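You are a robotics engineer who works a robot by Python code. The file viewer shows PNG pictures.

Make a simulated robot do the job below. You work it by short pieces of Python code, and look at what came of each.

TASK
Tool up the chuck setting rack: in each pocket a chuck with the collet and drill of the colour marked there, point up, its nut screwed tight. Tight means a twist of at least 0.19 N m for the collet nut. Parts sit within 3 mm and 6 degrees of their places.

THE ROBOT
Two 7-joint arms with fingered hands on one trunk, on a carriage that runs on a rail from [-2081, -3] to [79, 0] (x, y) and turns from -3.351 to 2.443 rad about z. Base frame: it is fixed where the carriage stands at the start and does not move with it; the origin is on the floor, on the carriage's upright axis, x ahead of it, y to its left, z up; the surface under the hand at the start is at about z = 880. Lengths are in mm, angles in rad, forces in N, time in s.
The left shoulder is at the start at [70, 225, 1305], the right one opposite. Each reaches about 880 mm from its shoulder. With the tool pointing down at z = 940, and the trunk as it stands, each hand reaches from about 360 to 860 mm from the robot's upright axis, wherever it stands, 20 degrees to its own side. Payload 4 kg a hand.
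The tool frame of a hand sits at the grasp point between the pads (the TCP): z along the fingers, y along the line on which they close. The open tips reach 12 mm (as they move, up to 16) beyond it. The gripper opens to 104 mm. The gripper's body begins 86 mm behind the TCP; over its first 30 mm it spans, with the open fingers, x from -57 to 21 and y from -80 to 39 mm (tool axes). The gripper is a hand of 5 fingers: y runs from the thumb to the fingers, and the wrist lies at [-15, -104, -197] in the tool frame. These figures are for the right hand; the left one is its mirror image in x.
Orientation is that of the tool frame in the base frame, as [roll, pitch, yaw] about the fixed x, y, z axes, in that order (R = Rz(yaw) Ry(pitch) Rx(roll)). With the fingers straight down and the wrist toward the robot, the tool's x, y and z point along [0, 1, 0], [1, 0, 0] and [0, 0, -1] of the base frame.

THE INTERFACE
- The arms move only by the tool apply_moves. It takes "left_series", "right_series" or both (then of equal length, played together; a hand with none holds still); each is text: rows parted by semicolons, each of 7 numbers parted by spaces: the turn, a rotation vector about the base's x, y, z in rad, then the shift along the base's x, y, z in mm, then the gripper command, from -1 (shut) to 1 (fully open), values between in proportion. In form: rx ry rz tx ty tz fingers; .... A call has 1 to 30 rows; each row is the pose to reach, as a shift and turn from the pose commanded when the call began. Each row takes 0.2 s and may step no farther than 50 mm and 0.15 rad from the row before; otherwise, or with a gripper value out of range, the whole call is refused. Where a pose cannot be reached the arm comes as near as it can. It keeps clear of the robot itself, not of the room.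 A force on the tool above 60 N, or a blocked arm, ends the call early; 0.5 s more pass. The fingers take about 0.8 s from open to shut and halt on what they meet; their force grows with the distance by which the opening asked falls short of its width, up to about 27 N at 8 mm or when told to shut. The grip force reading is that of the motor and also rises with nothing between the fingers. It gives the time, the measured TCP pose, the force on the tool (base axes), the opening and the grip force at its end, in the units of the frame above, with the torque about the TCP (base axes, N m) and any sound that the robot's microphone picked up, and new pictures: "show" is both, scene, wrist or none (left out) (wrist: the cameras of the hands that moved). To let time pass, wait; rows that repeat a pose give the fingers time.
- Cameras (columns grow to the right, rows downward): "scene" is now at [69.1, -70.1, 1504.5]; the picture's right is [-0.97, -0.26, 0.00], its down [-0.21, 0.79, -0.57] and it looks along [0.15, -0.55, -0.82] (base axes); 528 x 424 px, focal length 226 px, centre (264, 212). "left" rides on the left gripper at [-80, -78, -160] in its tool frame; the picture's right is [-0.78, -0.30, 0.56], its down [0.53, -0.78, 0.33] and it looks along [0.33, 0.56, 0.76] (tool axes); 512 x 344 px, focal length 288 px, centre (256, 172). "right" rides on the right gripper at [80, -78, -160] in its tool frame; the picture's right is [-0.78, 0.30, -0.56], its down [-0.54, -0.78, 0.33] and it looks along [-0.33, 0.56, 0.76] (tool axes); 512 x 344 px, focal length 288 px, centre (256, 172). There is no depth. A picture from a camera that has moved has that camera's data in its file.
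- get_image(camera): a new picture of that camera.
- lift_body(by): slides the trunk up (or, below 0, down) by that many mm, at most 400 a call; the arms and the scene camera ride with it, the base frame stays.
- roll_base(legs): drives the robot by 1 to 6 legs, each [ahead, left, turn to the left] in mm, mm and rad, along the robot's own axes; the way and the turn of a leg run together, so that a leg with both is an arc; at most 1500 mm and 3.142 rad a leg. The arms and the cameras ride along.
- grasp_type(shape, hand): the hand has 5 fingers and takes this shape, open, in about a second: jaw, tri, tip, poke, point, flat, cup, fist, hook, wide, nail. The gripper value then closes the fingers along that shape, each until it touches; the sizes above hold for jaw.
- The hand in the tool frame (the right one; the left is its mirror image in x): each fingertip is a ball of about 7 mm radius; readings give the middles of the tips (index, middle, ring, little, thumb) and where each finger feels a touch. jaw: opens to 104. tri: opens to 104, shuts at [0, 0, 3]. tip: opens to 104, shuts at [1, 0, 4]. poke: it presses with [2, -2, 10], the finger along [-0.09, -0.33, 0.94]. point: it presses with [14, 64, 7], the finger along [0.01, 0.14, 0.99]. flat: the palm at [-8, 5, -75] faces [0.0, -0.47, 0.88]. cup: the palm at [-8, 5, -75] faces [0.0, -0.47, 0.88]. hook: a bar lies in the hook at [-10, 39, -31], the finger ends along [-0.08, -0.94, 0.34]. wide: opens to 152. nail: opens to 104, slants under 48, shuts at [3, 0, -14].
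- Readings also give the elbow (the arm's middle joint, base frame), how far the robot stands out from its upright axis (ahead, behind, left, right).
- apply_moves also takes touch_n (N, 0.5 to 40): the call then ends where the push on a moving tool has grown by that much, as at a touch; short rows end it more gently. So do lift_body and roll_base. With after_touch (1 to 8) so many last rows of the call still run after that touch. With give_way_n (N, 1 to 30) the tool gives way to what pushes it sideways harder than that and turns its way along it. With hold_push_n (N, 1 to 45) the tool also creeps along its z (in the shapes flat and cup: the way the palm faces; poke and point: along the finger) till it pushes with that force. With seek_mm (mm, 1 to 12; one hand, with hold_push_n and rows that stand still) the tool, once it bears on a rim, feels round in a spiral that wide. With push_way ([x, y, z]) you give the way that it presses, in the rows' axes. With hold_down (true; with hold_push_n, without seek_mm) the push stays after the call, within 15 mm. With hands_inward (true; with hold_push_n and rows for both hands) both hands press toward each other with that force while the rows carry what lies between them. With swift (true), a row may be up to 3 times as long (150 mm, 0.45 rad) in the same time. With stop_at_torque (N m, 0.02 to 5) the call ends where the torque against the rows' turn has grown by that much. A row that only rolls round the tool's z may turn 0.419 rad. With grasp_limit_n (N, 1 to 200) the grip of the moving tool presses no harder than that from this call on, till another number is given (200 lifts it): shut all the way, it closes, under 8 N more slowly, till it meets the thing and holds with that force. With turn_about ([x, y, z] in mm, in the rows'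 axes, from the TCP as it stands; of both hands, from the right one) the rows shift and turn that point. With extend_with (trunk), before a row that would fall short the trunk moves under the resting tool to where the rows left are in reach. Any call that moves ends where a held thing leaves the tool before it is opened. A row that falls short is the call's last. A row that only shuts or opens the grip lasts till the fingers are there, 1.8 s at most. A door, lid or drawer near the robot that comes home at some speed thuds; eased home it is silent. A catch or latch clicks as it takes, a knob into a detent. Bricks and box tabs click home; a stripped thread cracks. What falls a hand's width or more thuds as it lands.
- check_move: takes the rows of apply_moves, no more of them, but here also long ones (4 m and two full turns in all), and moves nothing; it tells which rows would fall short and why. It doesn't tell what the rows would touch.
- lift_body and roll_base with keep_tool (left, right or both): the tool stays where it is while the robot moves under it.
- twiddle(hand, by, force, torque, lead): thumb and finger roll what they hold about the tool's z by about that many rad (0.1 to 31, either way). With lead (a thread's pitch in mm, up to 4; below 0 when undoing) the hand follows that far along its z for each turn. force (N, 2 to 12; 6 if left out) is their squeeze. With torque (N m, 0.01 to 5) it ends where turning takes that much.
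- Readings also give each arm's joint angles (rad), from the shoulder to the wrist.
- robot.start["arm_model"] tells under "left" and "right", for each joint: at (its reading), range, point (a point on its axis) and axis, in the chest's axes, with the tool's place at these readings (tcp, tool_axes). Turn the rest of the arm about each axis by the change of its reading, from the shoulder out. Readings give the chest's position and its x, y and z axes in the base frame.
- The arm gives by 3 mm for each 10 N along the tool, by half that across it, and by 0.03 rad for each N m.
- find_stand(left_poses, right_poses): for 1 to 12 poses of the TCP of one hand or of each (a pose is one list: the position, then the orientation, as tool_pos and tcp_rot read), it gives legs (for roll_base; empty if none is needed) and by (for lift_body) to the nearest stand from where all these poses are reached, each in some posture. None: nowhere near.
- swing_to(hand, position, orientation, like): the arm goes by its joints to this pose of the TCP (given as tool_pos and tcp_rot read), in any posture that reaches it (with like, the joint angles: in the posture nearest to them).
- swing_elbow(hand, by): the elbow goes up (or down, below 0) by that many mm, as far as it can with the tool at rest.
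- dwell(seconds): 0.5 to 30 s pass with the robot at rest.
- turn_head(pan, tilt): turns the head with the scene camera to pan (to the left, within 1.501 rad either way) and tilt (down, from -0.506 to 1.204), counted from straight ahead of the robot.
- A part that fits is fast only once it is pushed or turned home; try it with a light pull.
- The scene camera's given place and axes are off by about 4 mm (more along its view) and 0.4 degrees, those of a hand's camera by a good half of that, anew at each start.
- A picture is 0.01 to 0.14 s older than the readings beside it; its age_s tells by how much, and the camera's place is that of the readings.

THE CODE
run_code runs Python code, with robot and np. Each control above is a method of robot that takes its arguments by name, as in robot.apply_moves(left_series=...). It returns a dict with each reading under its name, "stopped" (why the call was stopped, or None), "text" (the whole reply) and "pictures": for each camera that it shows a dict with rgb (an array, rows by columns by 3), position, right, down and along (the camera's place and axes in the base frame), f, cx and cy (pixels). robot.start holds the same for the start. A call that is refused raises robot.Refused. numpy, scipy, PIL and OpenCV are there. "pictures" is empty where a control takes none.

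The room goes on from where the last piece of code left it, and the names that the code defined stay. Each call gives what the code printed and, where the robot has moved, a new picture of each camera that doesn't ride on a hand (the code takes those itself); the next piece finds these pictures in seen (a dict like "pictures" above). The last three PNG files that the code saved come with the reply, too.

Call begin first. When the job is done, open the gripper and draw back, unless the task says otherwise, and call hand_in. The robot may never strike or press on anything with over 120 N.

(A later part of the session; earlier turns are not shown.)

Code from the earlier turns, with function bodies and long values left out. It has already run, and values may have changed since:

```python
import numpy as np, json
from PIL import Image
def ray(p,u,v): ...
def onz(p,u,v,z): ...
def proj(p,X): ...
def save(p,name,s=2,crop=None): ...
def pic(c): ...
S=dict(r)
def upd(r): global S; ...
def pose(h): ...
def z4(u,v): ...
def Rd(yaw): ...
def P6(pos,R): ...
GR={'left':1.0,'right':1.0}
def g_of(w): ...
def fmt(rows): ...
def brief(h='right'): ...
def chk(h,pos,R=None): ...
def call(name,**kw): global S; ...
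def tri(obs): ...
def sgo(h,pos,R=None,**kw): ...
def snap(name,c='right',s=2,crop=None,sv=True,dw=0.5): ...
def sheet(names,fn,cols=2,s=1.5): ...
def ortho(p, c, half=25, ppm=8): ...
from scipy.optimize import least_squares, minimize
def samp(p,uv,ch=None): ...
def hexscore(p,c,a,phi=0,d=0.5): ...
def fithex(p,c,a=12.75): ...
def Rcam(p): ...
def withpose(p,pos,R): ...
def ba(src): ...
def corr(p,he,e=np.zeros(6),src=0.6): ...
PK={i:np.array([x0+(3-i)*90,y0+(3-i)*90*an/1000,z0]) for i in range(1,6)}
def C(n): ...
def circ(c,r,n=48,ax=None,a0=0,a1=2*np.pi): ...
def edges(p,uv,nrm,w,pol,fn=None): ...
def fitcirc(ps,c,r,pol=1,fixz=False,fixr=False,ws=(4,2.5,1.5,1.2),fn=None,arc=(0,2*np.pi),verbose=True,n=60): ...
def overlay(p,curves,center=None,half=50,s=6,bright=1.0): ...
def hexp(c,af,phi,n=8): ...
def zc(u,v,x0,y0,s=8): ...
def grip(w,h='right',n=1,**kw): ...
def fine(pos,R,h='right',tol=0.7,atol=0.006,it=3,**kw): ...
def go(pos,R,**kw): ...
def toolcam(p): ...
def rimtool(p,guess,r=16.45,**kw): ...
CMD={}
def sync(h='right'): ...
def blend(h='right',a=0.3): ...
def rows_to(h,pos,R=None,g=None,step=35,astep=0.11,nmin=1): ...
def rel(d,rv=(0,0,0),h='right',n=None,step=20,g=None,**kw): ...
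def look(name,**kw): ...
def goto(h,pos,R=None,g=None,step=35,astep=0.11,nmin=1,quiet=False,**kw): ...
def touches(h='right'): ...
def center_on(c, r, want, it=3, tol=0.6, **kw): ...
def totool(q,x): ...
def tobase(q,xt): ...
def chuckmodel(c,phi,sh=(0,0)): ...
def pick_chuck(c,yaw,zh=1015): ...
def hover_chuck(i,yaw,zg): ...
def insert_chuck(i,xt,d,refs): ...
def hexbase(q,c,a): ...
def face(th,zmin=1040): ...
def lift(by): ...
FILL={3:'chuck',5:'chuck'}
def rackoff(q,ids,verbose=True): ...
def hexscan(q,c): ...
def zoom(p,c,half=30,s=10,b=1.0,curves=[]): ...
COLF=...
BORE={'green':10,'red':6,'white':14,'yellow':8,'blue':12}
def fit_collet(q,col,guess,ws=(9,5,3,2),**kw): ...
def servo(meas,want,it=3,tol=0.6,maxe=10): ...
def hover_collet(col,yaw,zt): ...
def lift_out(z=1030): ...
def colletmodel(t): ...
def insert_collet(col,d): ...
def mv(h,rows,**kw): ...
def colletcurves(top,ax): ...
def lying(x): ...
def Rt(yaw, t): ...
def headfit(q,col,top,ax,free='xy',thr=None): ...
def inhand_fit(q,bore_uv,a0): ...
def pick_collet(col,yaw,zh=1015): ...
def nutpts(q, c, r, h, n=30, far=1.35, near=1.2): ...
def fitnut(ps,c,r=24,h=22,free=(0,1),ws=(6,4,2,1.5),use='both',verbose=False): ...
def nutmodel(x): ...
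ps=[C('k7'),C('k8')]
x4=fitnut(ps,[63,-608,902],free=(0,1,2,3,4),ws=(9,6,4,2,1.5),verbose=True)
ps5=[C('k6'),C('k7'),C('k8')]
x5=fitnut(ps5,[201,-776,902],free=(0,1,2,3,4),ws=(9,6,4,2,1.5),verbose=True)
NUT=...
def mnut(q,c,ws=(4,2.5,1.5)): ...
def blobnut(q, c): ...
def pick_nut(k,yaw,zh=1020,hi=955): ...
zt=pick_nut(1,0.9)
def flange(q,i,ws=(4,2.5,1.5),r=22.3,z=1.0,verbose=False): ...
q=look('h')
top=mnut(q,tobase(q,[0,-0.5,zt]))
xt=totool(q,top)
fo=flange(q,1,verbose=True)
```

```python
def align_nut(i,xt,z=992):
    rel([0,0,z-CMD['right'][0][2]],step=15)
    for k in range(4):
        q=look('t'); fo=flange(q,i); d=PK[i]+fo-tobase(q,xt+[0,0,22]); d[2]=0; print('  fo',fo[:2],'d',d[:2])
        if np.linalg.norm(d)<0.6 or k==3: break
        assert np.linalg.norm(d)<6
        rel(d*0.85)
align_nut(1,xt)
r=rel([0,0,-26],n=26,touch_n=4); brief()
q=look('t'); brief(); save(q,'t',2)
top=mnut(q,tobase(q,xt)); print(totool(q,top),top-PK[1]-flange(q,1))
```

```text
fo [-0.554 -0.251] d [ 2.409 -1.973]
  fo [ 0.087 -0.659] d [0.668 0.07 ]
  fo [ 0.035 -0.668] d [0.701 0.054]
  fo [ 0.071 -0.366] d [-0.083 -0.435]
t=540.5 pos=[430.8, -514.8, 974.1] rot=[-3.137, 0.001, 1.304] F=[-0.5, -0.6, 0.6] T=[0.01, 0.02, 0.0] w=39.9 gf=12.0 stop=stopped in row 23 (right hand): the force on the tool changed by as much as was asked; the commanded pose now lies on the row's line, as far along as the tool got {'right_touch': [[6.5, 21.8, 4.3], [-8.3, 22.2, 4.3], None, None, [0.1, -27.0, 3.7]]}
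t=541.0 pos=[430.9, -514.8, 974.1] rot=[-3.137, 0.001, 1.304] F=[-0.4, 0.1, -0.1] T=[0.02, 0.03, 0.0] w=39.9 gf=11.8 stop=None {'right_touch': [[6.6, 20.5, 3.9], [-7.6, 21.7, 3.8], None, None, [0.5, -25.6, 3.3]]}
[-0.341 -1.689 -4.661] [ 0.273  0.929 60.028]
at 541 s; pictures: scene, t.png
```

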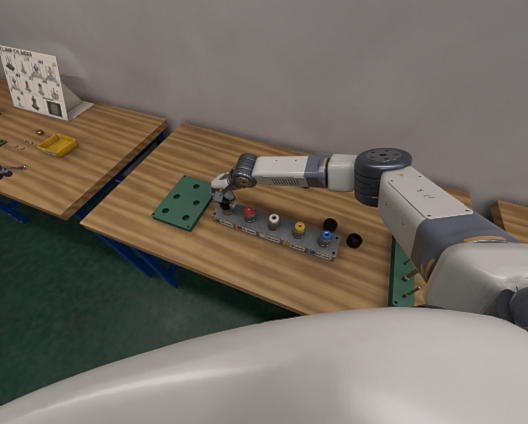

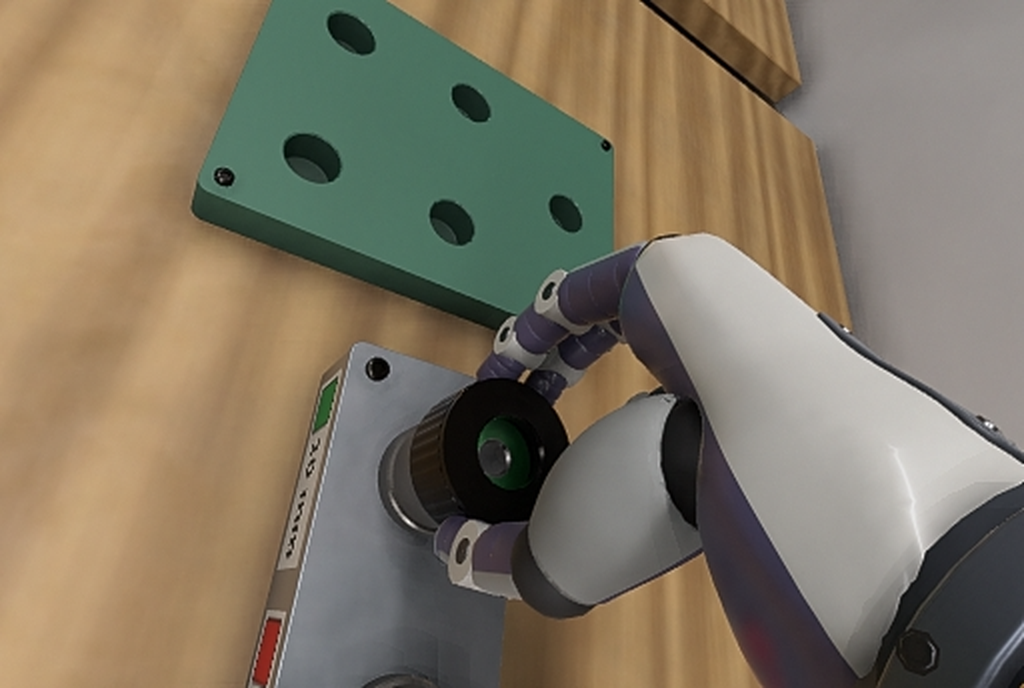

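```python
def turnrows(a,step=0.14,dz=0):
    n=int(np.ceil(abs(a)/step)); return [[0,0,a*(i+1)/n,0,0,dz*(i+1)/n,GR['right']] for i in range(n)]
print(robot.check_move(right_series=fmt(turnrows(-2.4,0.2)))['text'][:400])
print(robot.check_move(right_series=fmt(turnrows(1.6,0.2)))['text'][:400])
ta=pose('right')[1].apply([xt[0],xt[1],0])
r=mv('right',turnrows(-0.7),hold_push_n=3,stop_at_torque=0.12,turn_about=list(map(float,ta)))
print(r['text'])
q=look('t'); brief(); save(q,'t',2)
```

```text
right hand would fall short: row 11, 12 (row 11: the arm would meet the robot's body; short by 0.0 mm and 0.227 rad; the last pose is in reach with the trunk moved by -200.0 mm; with extend_with the robot looks for a place from which the rows are in reach)
right fingertips at the last pose, as now bent (base frame): [[413.0, -534.0, 969.0], [404.0, -519.0, 969.0], [424.0, -491.0, 1039.0], [420.0, 
right hand would fall short: row 7, 8 (row 7: the arm is stretched; short by 1.0 mm and 0.227 rad; the last pose is in reach with the trunk moved by -250.0 mm; with extend_with the robot looks for a place from which the rows are in reach)
right fingertips at the last pose, as now bent (base frame): [[429.0, -487.0, 969.0], [447.0, -491.0, 969.0], [455.0, -524.0, 1039.0], [466.0, -529.0, 1044.0], [
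t: 542.5
left_tool_pos: [687.1, -177.0, 1278.8]
left_tcp_rot: [3.14, -0.005, 0.807]
left_ft_force: [-0.3, 0.0, -0.3]
left_torque: [-0.01, 0.01, 0.02]
left_grip_width: 103.7
left_grasp_force: 0.1
left_shape: jaw
left_fingertips: [[-6.0, 57.8, 2.3], [11.2, 58.5, 4.2], [27.4, 60.1, 0.2], [43.1, 57.4, -19.0], [-0.6, -58.7, 1.2]]
left_joint angles: [1.695, 1.522, -1.443, 2.096, -1.911, 1.337, -2.321]
left_elbow: [604.6, 220.0, 1405.0]
right_tool_pos: [431.6, -515.7, 973.8]
right_tcp_rot: [3.141, -0.001, 0.601]
right_ft_force: [0.4, -0.6, 1.8]
right_torque: [-0.04, -0.02, 0.02]
right_grip_width: 39.4
right_grasp_force: 12.1
right_shape: tri
right_fingertips: [[8.9, 26.1, 3.6], [-9.2, 26.9, 3.5], [-24.9, -3.6, -66.2], [-37.2, -6.5, -70.8], [-0.7, -30.4, 3.0]]
right_touch: [[6.9, 21.8, 4.4], [-8.1, 21.9, 4.1], -, -, [-0.1, -25.8, 2.8]]
right_joint angles: [1.087, 0.195, -1.545, 1.272, 0.499, -1.126, 1.3]
right_elbow: [49.8, -454.8, 1243.5]
right joints allow a turn about the tool's z of: [1.222, -0.873]
trunk travel left (down, up): [-894.0, 46.0]
robot x, y, heading: [75.1, 3.1, -0.996]
stands out: [689.0, 1398.0, 630.0, 2062.0]
chest position: [74.8, 0.4, 1398.2]
chest axes: [[0.5451, -0.8384, 0.0003], [0.8384, 0.5451, -0.0001], [-0.0001, 0.0004, 1.0]]
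head pan, tilt: [-0.202, 0.948]
t=543.0 pos=[431.6, -515.7, 973.7] rot=[-3.141, 0.0, 0.604] F=[1.5, -0.6, 2.4] T=[0.0, -0.01, 0.03] w=39.6 gf=11.9 stop=None {'right_touch': [[7.1, 22.0, 4.2], [-7.6, 21.8, 4.2], None, None, [-0.1, -26.0, 3.4]]}
at 543 s; pictures: scene, t.png
```

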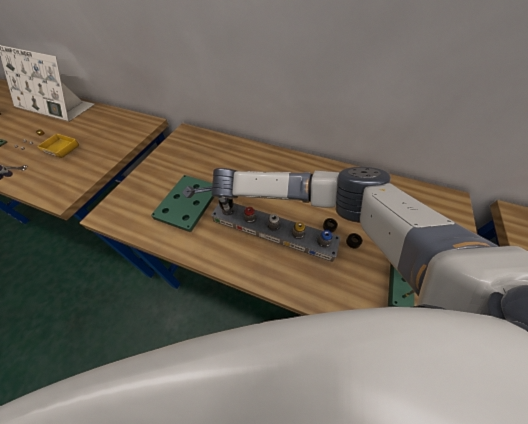

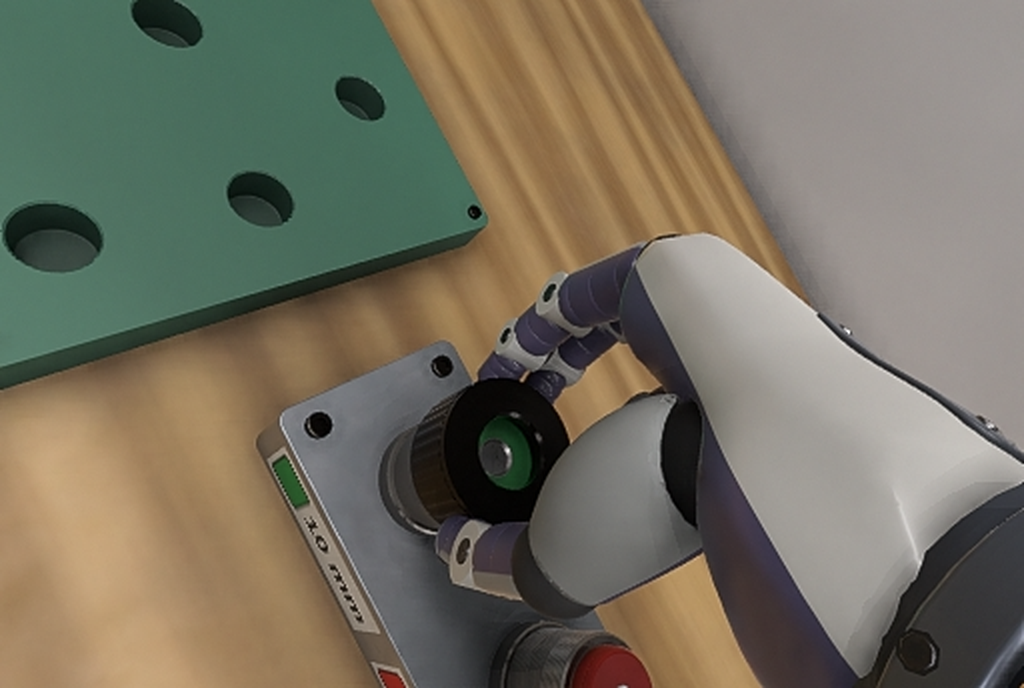

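```python
def nutheight(q,i,z0):
    fo=flange(q,i); c=PK[i]+fo; c[2]=z0
    x=fitnut([q],c,24.8,22.3,free=(2,),ws=(5,3,2,1.5)); return x[2],fo
def stroke(i,y1,tq=0.12,push=3,step=0.14):
    y0=CMD['right'][1].as_euler('xyz')[2]
    ta=pose('right')[1].apply([0,-1.5,0])
    r=mv('right',turnrows(y1-y0,step),hold_push_n=push,stop_at_torque=tq,turn_about=list(map(float,ta)))
    st=r['stopped']; T=r['right_torque']
    q=look('t'); z,fo=nutheight(q,i,S['right_tool_pos'][2]+4.7)
    turned=y0-S['right_tcp_rot'][2]
    print(f"  turned {turned:.2f} ztop {z:.2f} tcp {S['right_tool_pos']} F {S['right_ft_force']} T {T} {S['right_torque']} elbow {S['right_elbow'][2]} {st}")
    return st,turned,z
def regrip(i,y0,z,f=12):
    grip(62)
    R=Rd(y0); goto('right',np.r_[PK[i][:2],z-4.7]+R.apply([0,1.0,0]),R,astep=0.14,quiet=True)
    for k in range(3):
        q=look('t'); xt=totool(q,np.r_[(PK[i]+flange(q,i))[:2],z]); e=R.apply([xt[0],xt[1]+0.8,0])
        if np.linalg.norm(e)<0.9: break
        assert np.linalg.norm(e)<6
        rel(e*0.85)
    grip(0,grasp_limit_n=f); grip(0,n=2)
q=C('t'); print(nutheight(q,1,978))
st,a,z=stroke(1,-0.3); TOT=0.7+a
for k in range(3):
    if st: break
    regrip(1,1.9,z); st,a,z=stroke(1,-0.3); TOT+=a; print('total',TOT)
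save(C('t'),'t',2)
```

```text
(np.float64(978.5806094458934), array([ 0.223, -1.783,  0.   ]))
  turned 0.90 ztop 978.32 tcp [429.8, -514.8, 973.4] F [0.1, -1.2, 1.9] T [-0.05, -0.01, 0.04] [0.01, -0.02, 0.03] elbow 1229.2 None
  turned 2.20 ztop 977.62 tcp [428.7, -518.0, 971.3] F [1.8, -1.7, 2.3] T [0.06, -0.01, 0.01] [0.02, 0.02, 0.05] elbow 1227.3 None
total 3.8048981140248634
  turned 2.20 ztop 976.76 tcp [428.1, -515.6, 968.6] F [-0.7, 1.0, 2.5] T [-0.03, 0.03, 0.03] [-0.01, -0.03, 0.04] elbow 1225.9 None
total 6.004957904355021
  turned 2.20 ztop 976.72 tcp [429.4, -516.3, 971.1] F [-2.4, 4.2, 2.1] T [0.1, -0.01, 0.05] [0.06, 0.02, 0.04] elbow 1222.9 None
total 8.200641480262725
at 584 s; pictures: scene, t.png
```

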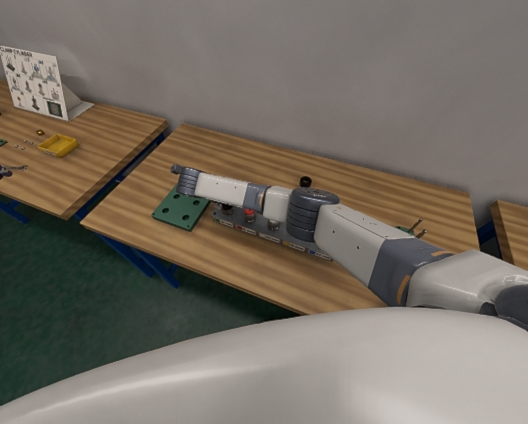

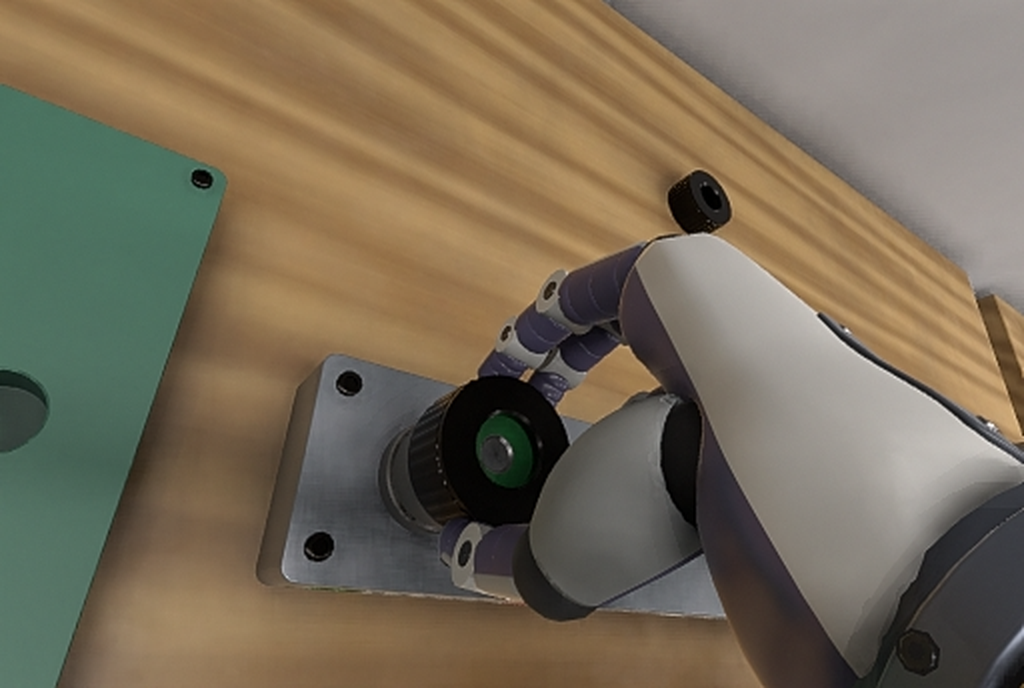

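```python
for k in range(9):
    regrip(1,1.9,z); st,a,z=stroke(1,-0.3,tq=0.11); TOT+=a; print('total',TOT)
    if st: break
save(C('t'),'t',2)
```

```text
turned 2.20 ztop 976.24 tcp [429.0, -514.7, 968.2] F [-0.5, 3.8, 2.6] T [0.05, -0.02, 0.05] [0.04, 0.01, 0.07] elbow 1220.8 None
total 10.402538298467276
  turned 2.20 ztop 975.03 tcp [428.4, -515.0, 968.1] F [0.2, 3.7, 3.2] T [0.06, -0.01, 0.03] [0.0, -0.02, 0.06] elbow 1215.0 None
total 12.605556094085312
  turned 2.20 ztop 975.06 tcp [430.0, -515.3, 968.3] F [1.3, 2.0, 2.7] T [0.03, 0.02, 0.03] [0.04, -0.02, 0.02] elbow 1214.8 None
total 14.807152692591009
  turned 2.20 ztop 974.12 tcp [429.5, -514.8, 966.8] F [-0.5, 2.6, 3.6] T [0.01, 0.02, 0.04] [0.04, 0.0, 0.04] elbow 1215.9 None
total 17.010119904820954
  turned 1.72 ztop 973.62 tcp [428.3, -514.9, 966.7] F [-1.9, 2.7, 0.7] T [0.04, 0.01, 0.1] [0.02, 0.02, 0.09] elbow 1198.1 stopped in row 14 (right hand): the torque grew by the amount asked; the commanded pose is now the measured one
total 18.72863169942659
at 650 s; pictures: scene, t.png
```

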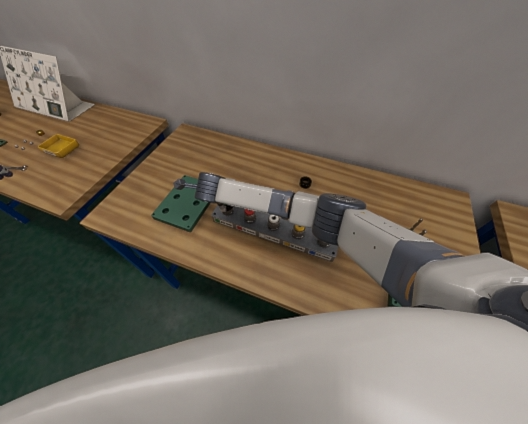

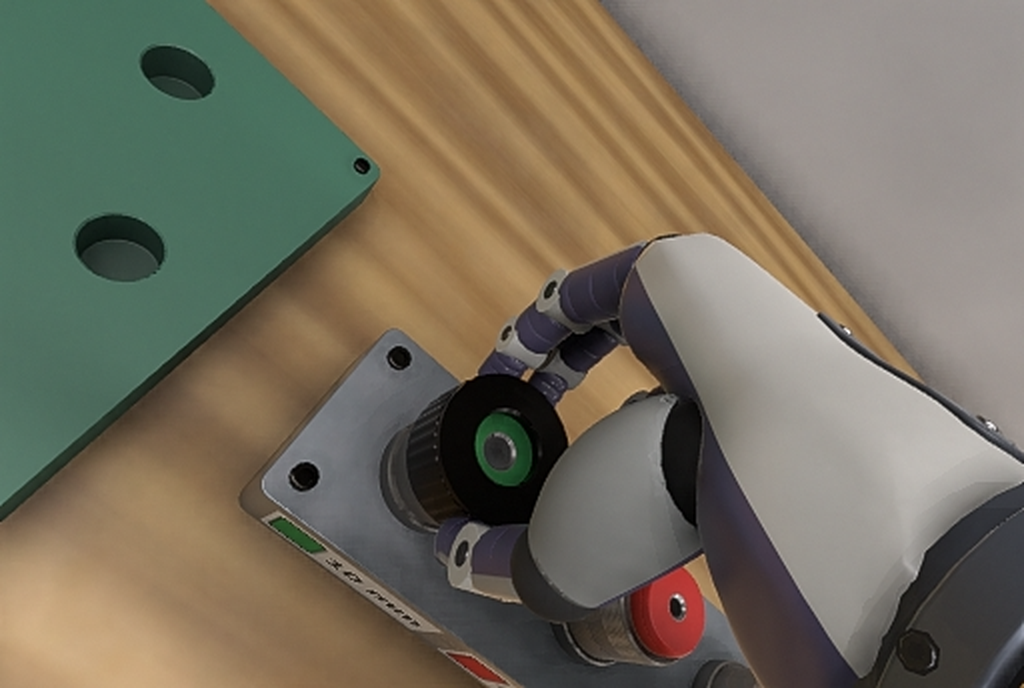

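```python
def backoff(a=0.55):
    ta=pose('right')[1].apply([0,-1.0,0])
    r=mv('right',turnrows(a),turn_about=list(map(float,ta))); call('dwell',seconds=0.5); sync(); brief()
    grip(64); rel([0,0,40],step=15)
backoff()
q=look('n1'); save(q,'t',2); print(nutheight(q,1,974)); FILL[1]='nut'
go([400,-520,1100],Rd(0.6))
face(-1.5,1100)
```

```text
t=651.2 pos=[428.7, -515.0, 967.6] rot=[3.139, -0.003, 0.737] F=[-0.3, 0.9, 2.1] T=[-0.04, -0.01, -0.04] w=40.3 gf=11.9 stop=None {'right_touch': [[8.6, 22.0, 4.2], [-7.2, 22.0, 4.0], None, None, [1.9, -25.9, 3.0]]}
(np.float64(973.3377875741699), array([-0.268, -0.961,  0.   ]))
base [74.3, 1.0, -1.49] [111.1, -613.8, 1098.6] [-210.6, -389.3, 1257.8]
at 658 s; pictures: scene, t.png
```

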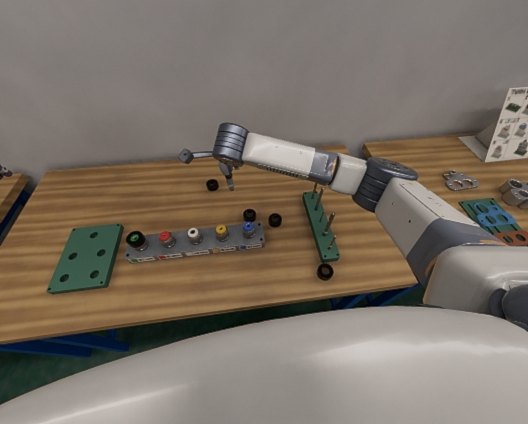

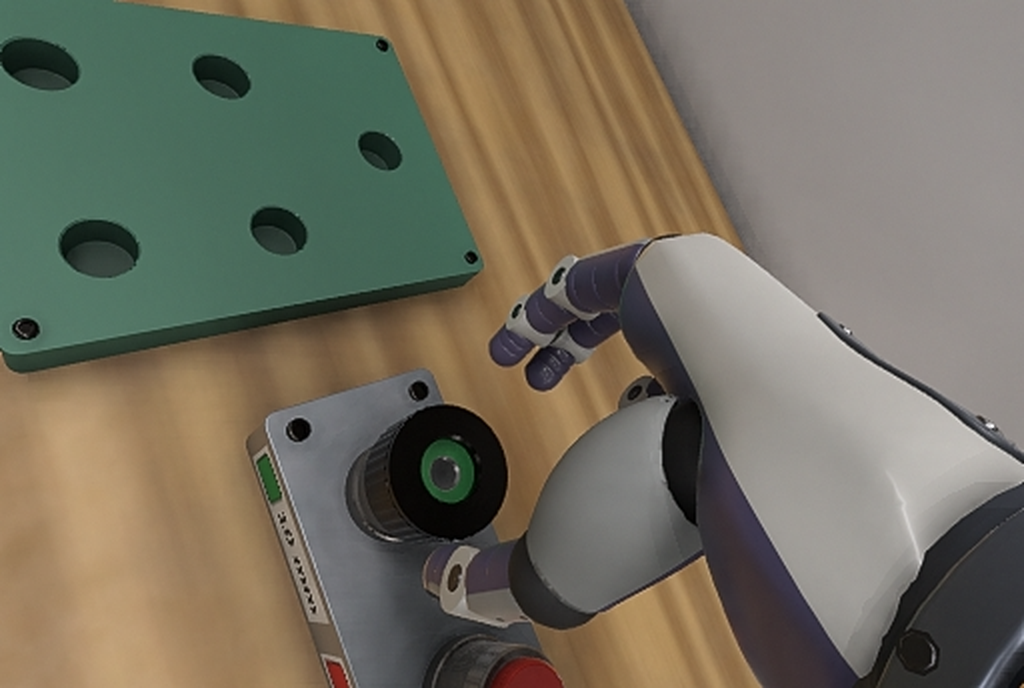

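```python
def stand(x,th,zmin=1100):
    p=CMD['right'][0]
    if p[2]<zmin-2: go([p[0],p[1],zmin],None)
    x0,y0,t0=S['robot x, y, heading']; dx=x-x0; legs=[]
    if abs(dx)>10: legs.append([dx*np.cos(t0),-dx*np.sin(t0),0])
    if abs(th-t0)>0.03: legs.append([0,0,th-t0])
    if legs:
        r=call('roll_base',legs=legs)
        if r['stopped']: print(r['stopped'])
    call('dwell',seconds=0.6); sync('right'); sync('left'); print('base',S['robot x, y, heading'],S['right_tool_pos'],S['right_elbow'],S['chest position'])
go([20,-560,1120],Rd(0.3))
stand(-330,-1.0,1120)
for n,pos,yaw in [('d1',[-290,-590,1075],1.2),('d2',[-270,-520,1085],1.5),('d3',[-230,-610,1085],0.7)]:
    go([pos[0],pos[1],1100],Rd(yaw)); go(pos,Rd(yaw)); q=look(n); save(q,n,2); print(S['right_elbow'])
```

```text
base [-331.3, -0.5, -1.007] [-118.0, -520.7, 1119.8] [-518.2, -491.3, 1269.7] [-332.4, -1.4, 1398.4]
[-686.6, -440.2, 1320.4]
[-680.6, -447.6, 1319.0]
[-620.5, -470.0, 1288.2]
at 673 s; pictures: scene, d1.png, d2.png, d3.png
```

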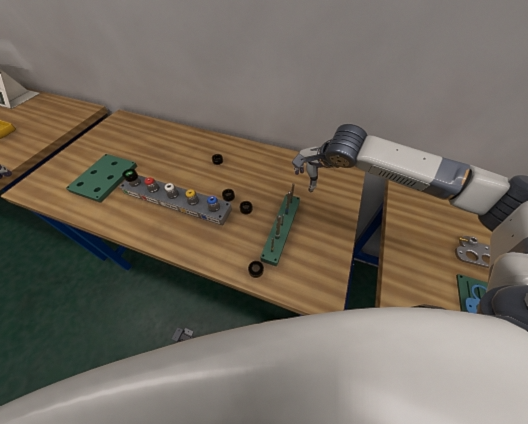

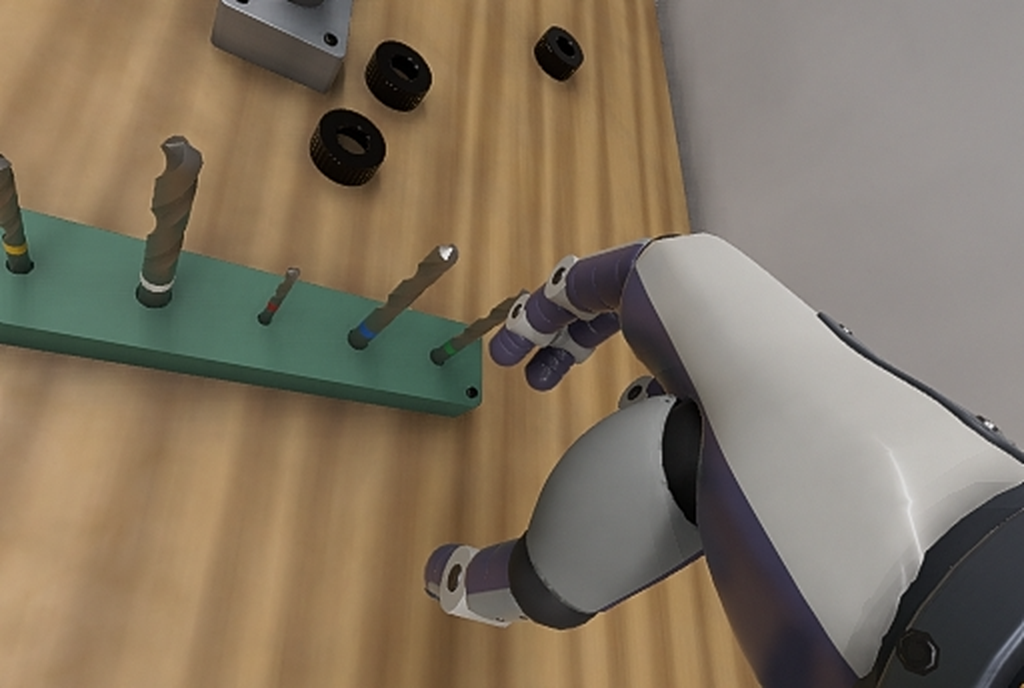

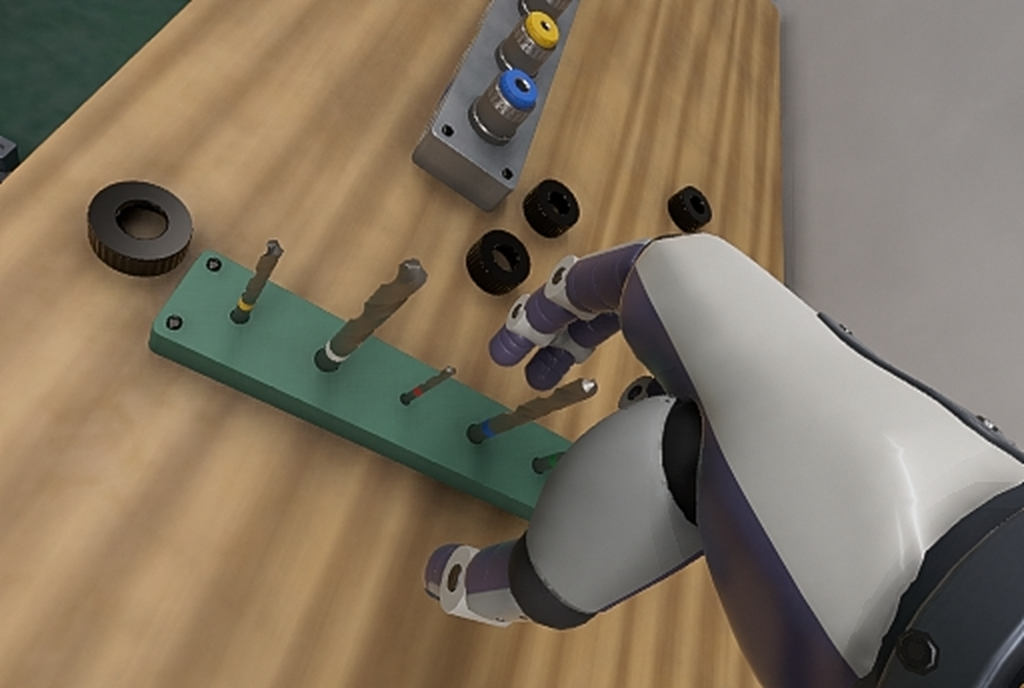

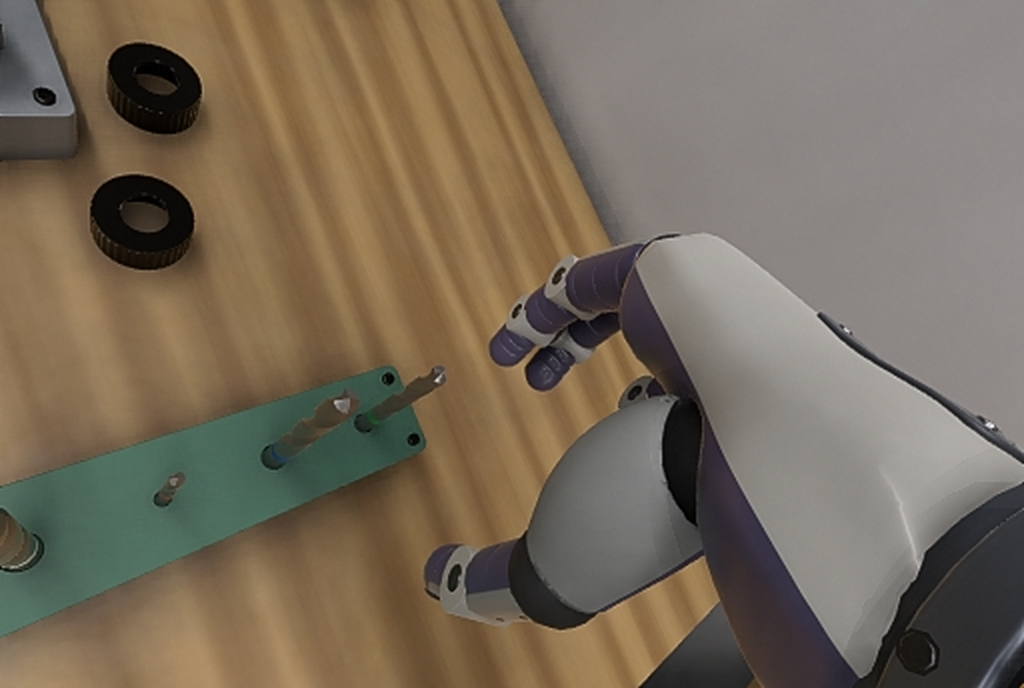

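```python
TIP={'green':{'d3':(439,375),'a1':(374,227),'a2':(541,451),'rd2':(591,187),'rd':(596,215)},
     'blue':{'d1':(450,251),'d2':(591,384),'d3':(344,403),'a1':(318,274)},
     'red':{'d1':(294,271),'d2':(452,370),'d3':(176,480),'a1':(208,392)},
     'white':{'d1':(182,146),'d2':(414,267),'a1':(112,452),'r0':(217,361)},
     'yellow':{'d2':(274,244),'r0':(114,441)}}
HOLE={'green':{'d1':(439,357),'d3':(365,423),'a2':(457,479),'rd2':(502,262),'rd':(512,279)},
     'blue':{'d1':(359,340),'d2':(476,434),'d3':(273,457),'a1':(262,355),'a2':(412,547)},
     'red':{'d1':(265,318),'d2':(406,399),'d3':(163,498),'a1':(193,421),'a2':(360,631)},
     'white':{'d1':(154,294),'d2':(328,360),'a1':(106,505),'rd2':(508,492)},
     'yellow':{'d1':(20,266),'d2':(240,316),'rd1':(541,627)}}
DT={};DH={}
for c in TIP:
    DT[c],r1=tri([(C(n),u/2,v/2) for n,(u,v) in TIP[c].items()]); DH[c],r2=tri([(C(n),u/2,v/2) for n,(u,v) in HOLE[c].items()])
    print(c,'tip',DT[c],r1,'\n   hole',DH[c],r2)
save(C('d1'),'z1',6,(0,50,270,200))
```

```text
green tip [-189.151 -645.458 1013.244] [[1.3, -1.4], [1.2, -1.1], [-0.6, -0.4], [0.4, 0.7], [-0.4, 2.1]] 
   hole [-190.503 -646.095  911.36 ] [[1.3, -0.3], [1.0, -0.0], [-0.9, 0.1], [-0.1, 0.1], [0.3, 1.1]]
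blue tip [-190.173 -588.933 1029.726] [[-0.5, -0.7], [-0.2, 0.4], [0.7, -0.5], [0.2, 0.2]] 
   hole [-190.255 -590.112  909.573] [[0.3, -0.6], [0.2, 0.3], [1.2, -0.0], [0.2, 0.3], [-1.2, 1.0]]
red tip [-190.337 -534.277  972.471] [[0.3, -0.2], [-0.3, 0.0], [0.1, -0.1], [0.1, 0.2]] 
   hole [-190.571 -534.695  910.648] [[0.7, -0.2], [0.4, 0.1], [0.4, 0.5], [-0.2, 0.3], [-0.9, 0.7]]
white tip [-189.9   -479.017 1037.739] [[0.8, 0.3], [1.4, 0.7], [-2.1, 2.5], [-0.1, -0.3]] 
   hole [-191.133 -479.46   910.563] [[0.5, -0.1], [0.0, 0.2], [0.4, -0.7], [0.1, 1.0]]
yellow tip [-190.798 -423.948  998.414] [[1.1, 0.2], [-0.6, 0.8]] 
   hole [-191.273 -424.151  909.595] [[0.3, -0.6], [-0.3, 0.4], [0.0, 0.0]]
at 673 s; pictures: z1.png
```

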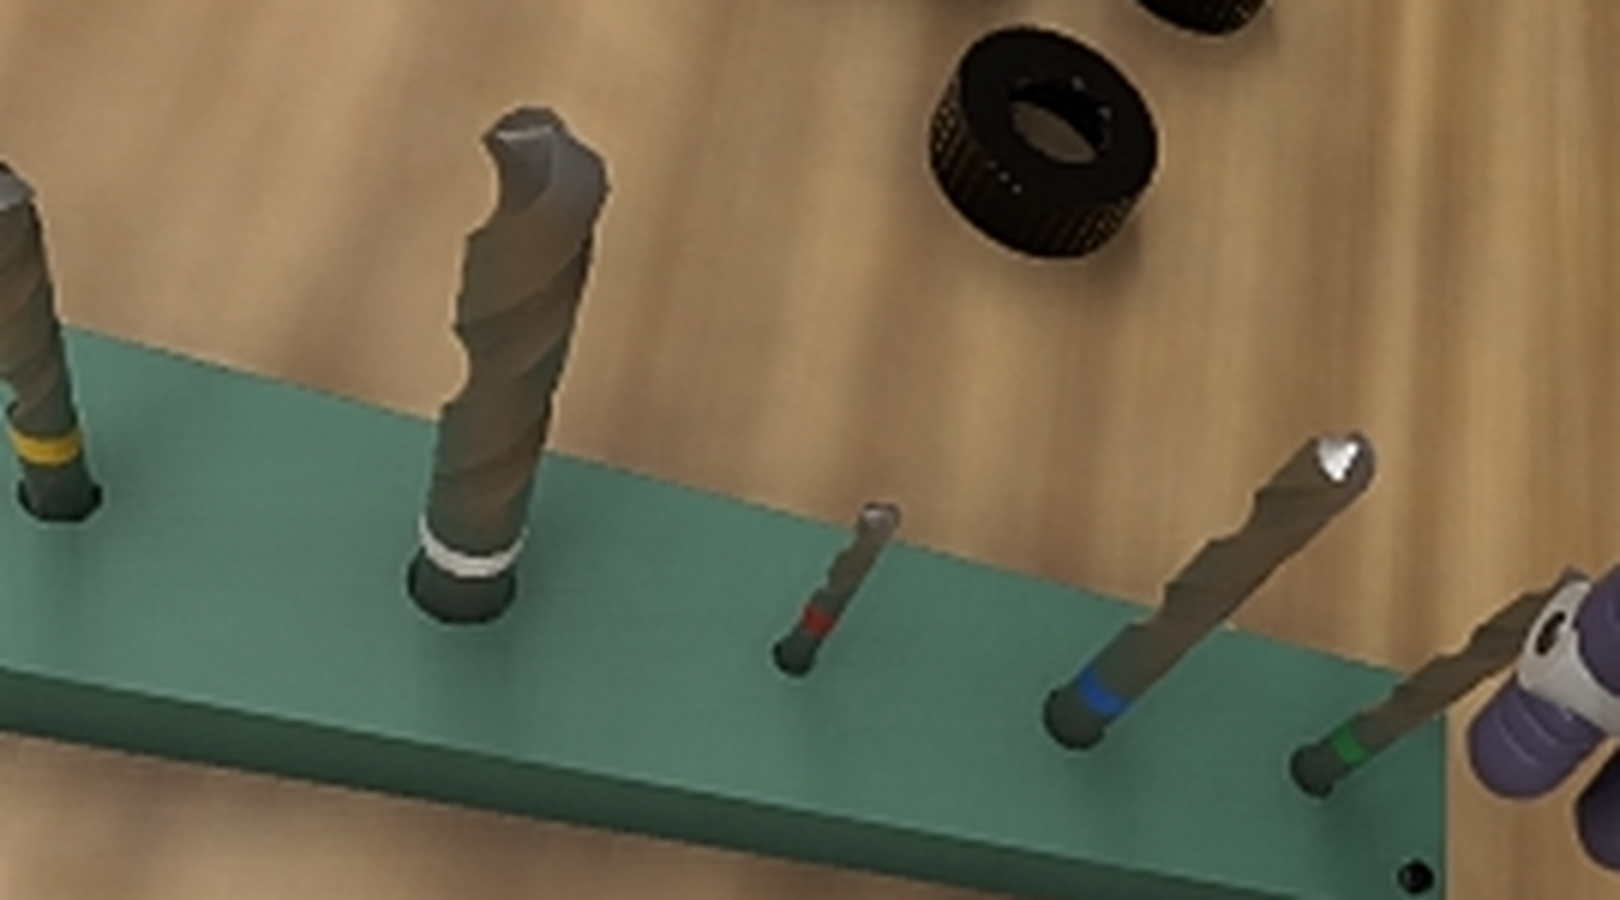

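```python
LEN={'red':93,'yellow':117,'green':133,'blue':151,'white':160}
DP={'green':[-190.0,-645.5],'blue':[-190.2,-589.7],'red':[-190.5,-534.5],'white':[-190.7,-479.3],'yellow':[-191,-424.1]}
def drillmodel(bot,top,d):
    bot=np.array(bot,float); top=np.array(top,float); a=(top-bot)/np.linalg.norm(top-bot)
    return [np.linspace(bot,top,30),circ(bot,d/2,16,a),circ(top-a*0.3*d,d/2,16,a)]
def over_drill(col,yaw,zg):
    c=DP[col]; R=Rd(yaw); tgt=np.r_[c,0]-R.apply([0,WANTY[col],0])
    go([CMD['right'][0][0],CMD['right'][0][1],1085],None)
    go([tgt[0],tgt[1],1085],R,g=g_of(36))
    go([tgt[0],tgt[1],880+LEN[col]+20],R,step=15,touch_n=3); look('t')
    r=go([tgt[0],tgt[1],zg],R,step=8,touch_n=2.5); assert not r['stopped']
    q=look('t'); brief(); print(S['right_fingertips'],S['right_elbow'])
    Image.fromarray(overlay(q,drillmodel(np.r_[c,880],np.r_[c,880+LEN[col]],BORE[col])+[circ(np.r_[c,910.5],BORE[col]/2+0.6,16)],np.r_[c,zg-5],65,8,1.3)).save('z1.png')
    return q
WANTY={'green':2,'blue':1.7,'white':1.5,'yellow':2.4,'red':0}
q=over_drill('green',1.4,980); save(q,'t',2)
```

```text
t=681.3 pos=[-192.7, -645.1, 979.8] rot=[3.142, 0.002, 1.396] F=[-0.1, 0.2, 0.3] T=[-0.01, -0.01, -0.04] w=35.6 gf=0.1 stop=None {}
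[[9.0, 24.9, 4.1], [-9.2, 25.0, 4.0], [-24.9, -6.2, -55.1], [-36.7, -7.4, -62.1], [-0.3, -26.1, 3.0]] [-563.1, -477.5, 1255.1]
at 681 s; pictures: scene, z1.png, t.png
```

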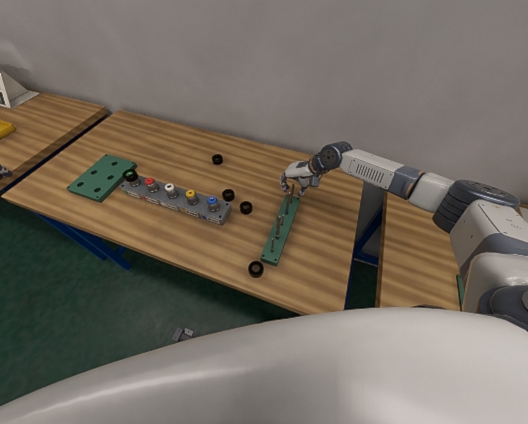

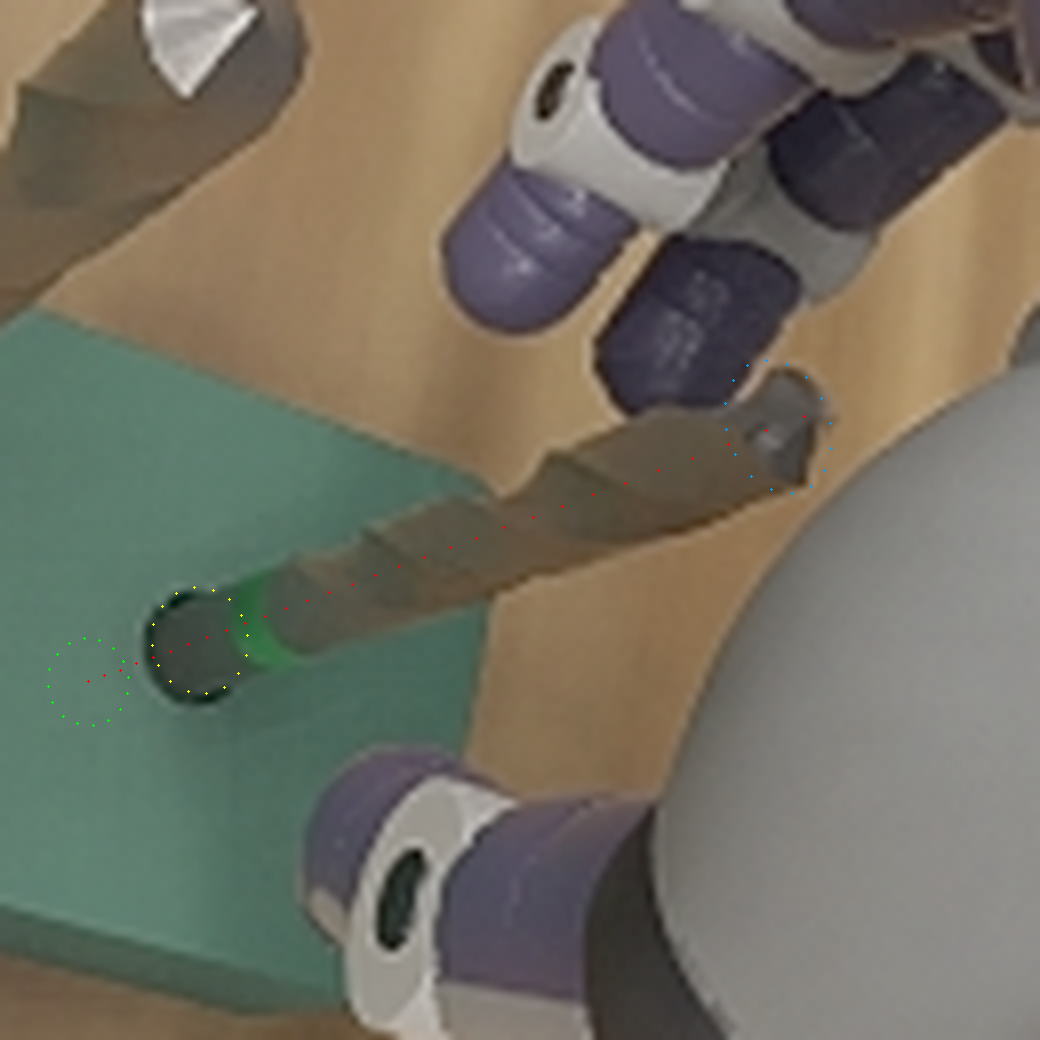

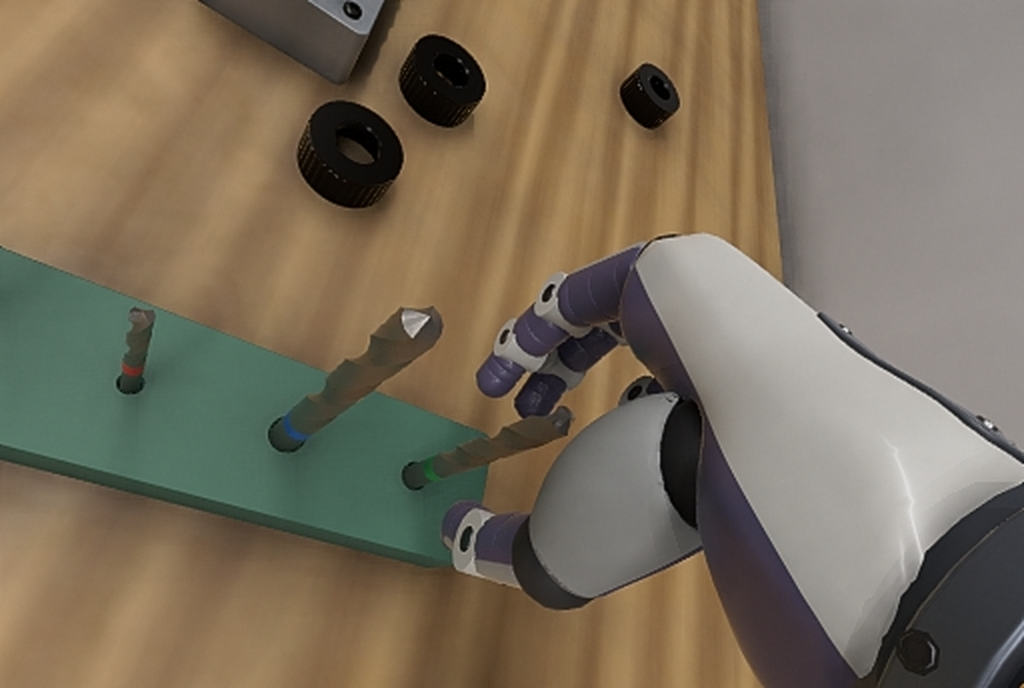

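```python
grip(20); grip(0,grasp_limit_n=3); call('dwell',seconds=0.5); brief(); print(S['right_fingertips'])
grip(0,grasp_limit_n=8,n=3); call('dwell',seconds=1.2); brief(); print(S['right_fingertips'])
q=look('dg'); zgrip=tobase(q,[0,0,0])[2]; print(zgrip)
Image.fromarray(overlay(q,drillmodel(np.r_[DP['green'],880],np.r_[DP['green'],1013],10),np.r_[DP['green'],975],65,8,1.3)).save('z1.png')
```

```text
t=684.6 pos=[-192.6, -645.0, 980.3] rot=[3.142, 0.002, 1.396] F=[-0.3, 0.0, 0.8] T=[0.03, 0.0, 0.03] w=0.0 gf=3.2 stop=None {'right_touch': [[3.7, 6.3, 4.7], [-3.6, 5.9, 4.1], None, None, [0.1, -2.2, 4.5]]}
[[8.9, 8.7, 4.2], [-9.7, 6.2, 3.4], [-24.4, -5.5, -60.9], [-36.7, -6.8, -66.0], [0.8, -7.6, 4.1]]
t=686.5 pos=[-192.7, -645.5, 980.0] rot=[3.142, 0.002, 1.396] F=[-1.2, 1.0, 0.0] T=[-0.01, -0.02, 0.01] w=0.0 gf=5.8 stop=None {'right_touch': [[5.7, 6.4, 3.8], [-5.0, 6.1, 1.6], None, None, [0.4, 0.9, 3.1]]}
[[9.4, 8.9, 4.1], [-10.6, 3.7, 2.9], [-25.2, -5.1, -64.9], [-36.8, -5.1, -71.5], [-0.2, -5.4, 2.5]]
979.7769769669883
at 687 s; pictures: scene, z1.png
```

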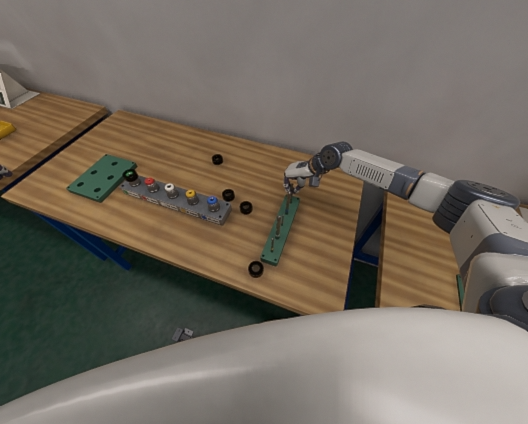

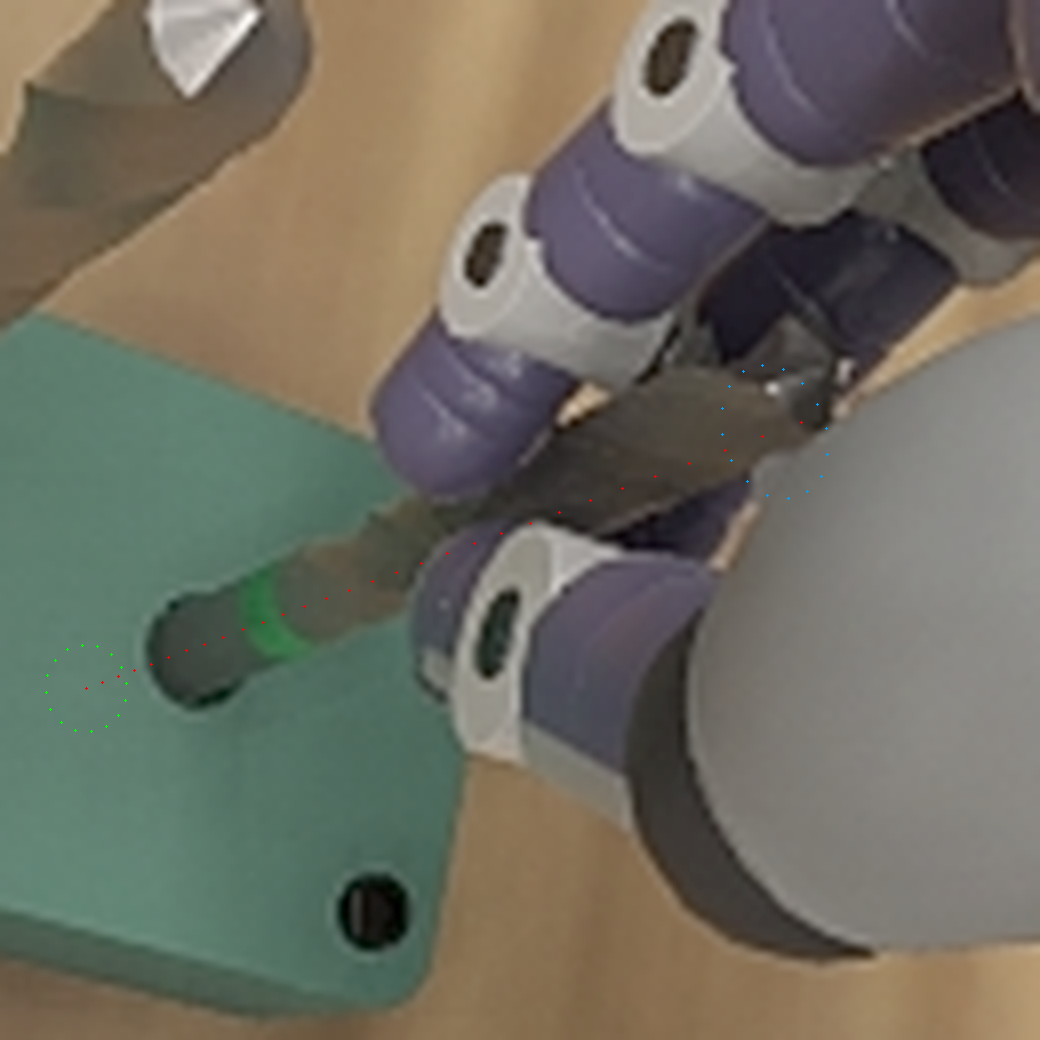

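```python
grip(24,grasp_limit_n=4); rel(pose('right')[1].apply([0,-1.5,0]))
grip(0,grasp_limit_n=3.5); call('dwell',seconds=1.2); brief(); print(S['right_fingertips'])
q=look('dg'); zgrip=tobase(q,[0,0,0])[2]; print(zgrip)
a1=overlay(q,drillmodel(np.r_[DP['green'],880],np.r_[DP['green'],1013],10),np.r_[DP['green'],965],65,6,1.3)
r=rel([0,0,42],step=3,touch_n=3); q=look('dg2'); brief()
b=tobase(q,[0,3.5,zgrip-880]); 
a2=overlay(q,drillmodel(b,b+[0,0,133],10),b+[0,0,85],65,6,1.3)
sheet([a1,a2],'z1',2,1)
```

```text
t=691.7 pos=[-194.4, -644.0, 979.9] rot=[3.142, 0.002, 1.396] F=[0.4, -0.4, 0.1] T=[-0.02, -0.01, -0.02] w=0.0 gf=3.3 stop=None {'right_touch': [[3.4, 3.5, 4.0], [-4.5, 4.5, 4.8], None, None, [-0.5, -3.0, 2.9]]}
[[9.5, 7.7, 4.2], [-8.5, 6.2, 3.9], [-24.0, -7.2, -61.0], [-36.5, -6.7, -67.0], [0.3, -8.5, 2.6]]
979.839041108514
t=696.0 pos=[-194.4, -645.0, 1022.0] rot=[3.142, 0.002, 1.396] F=[0.7, 0.0, -1.3] T=[0.01, -0.03, 0.01] w=0.0 gf=3.8 stop=None {'right_touch': [[4.5, 4.8, 5.3], [-3.6, 3.9, 3.6], None, None, [1.2, -1.6, 3.0]]}
at 696 s; pictures: scene, z1.png
```

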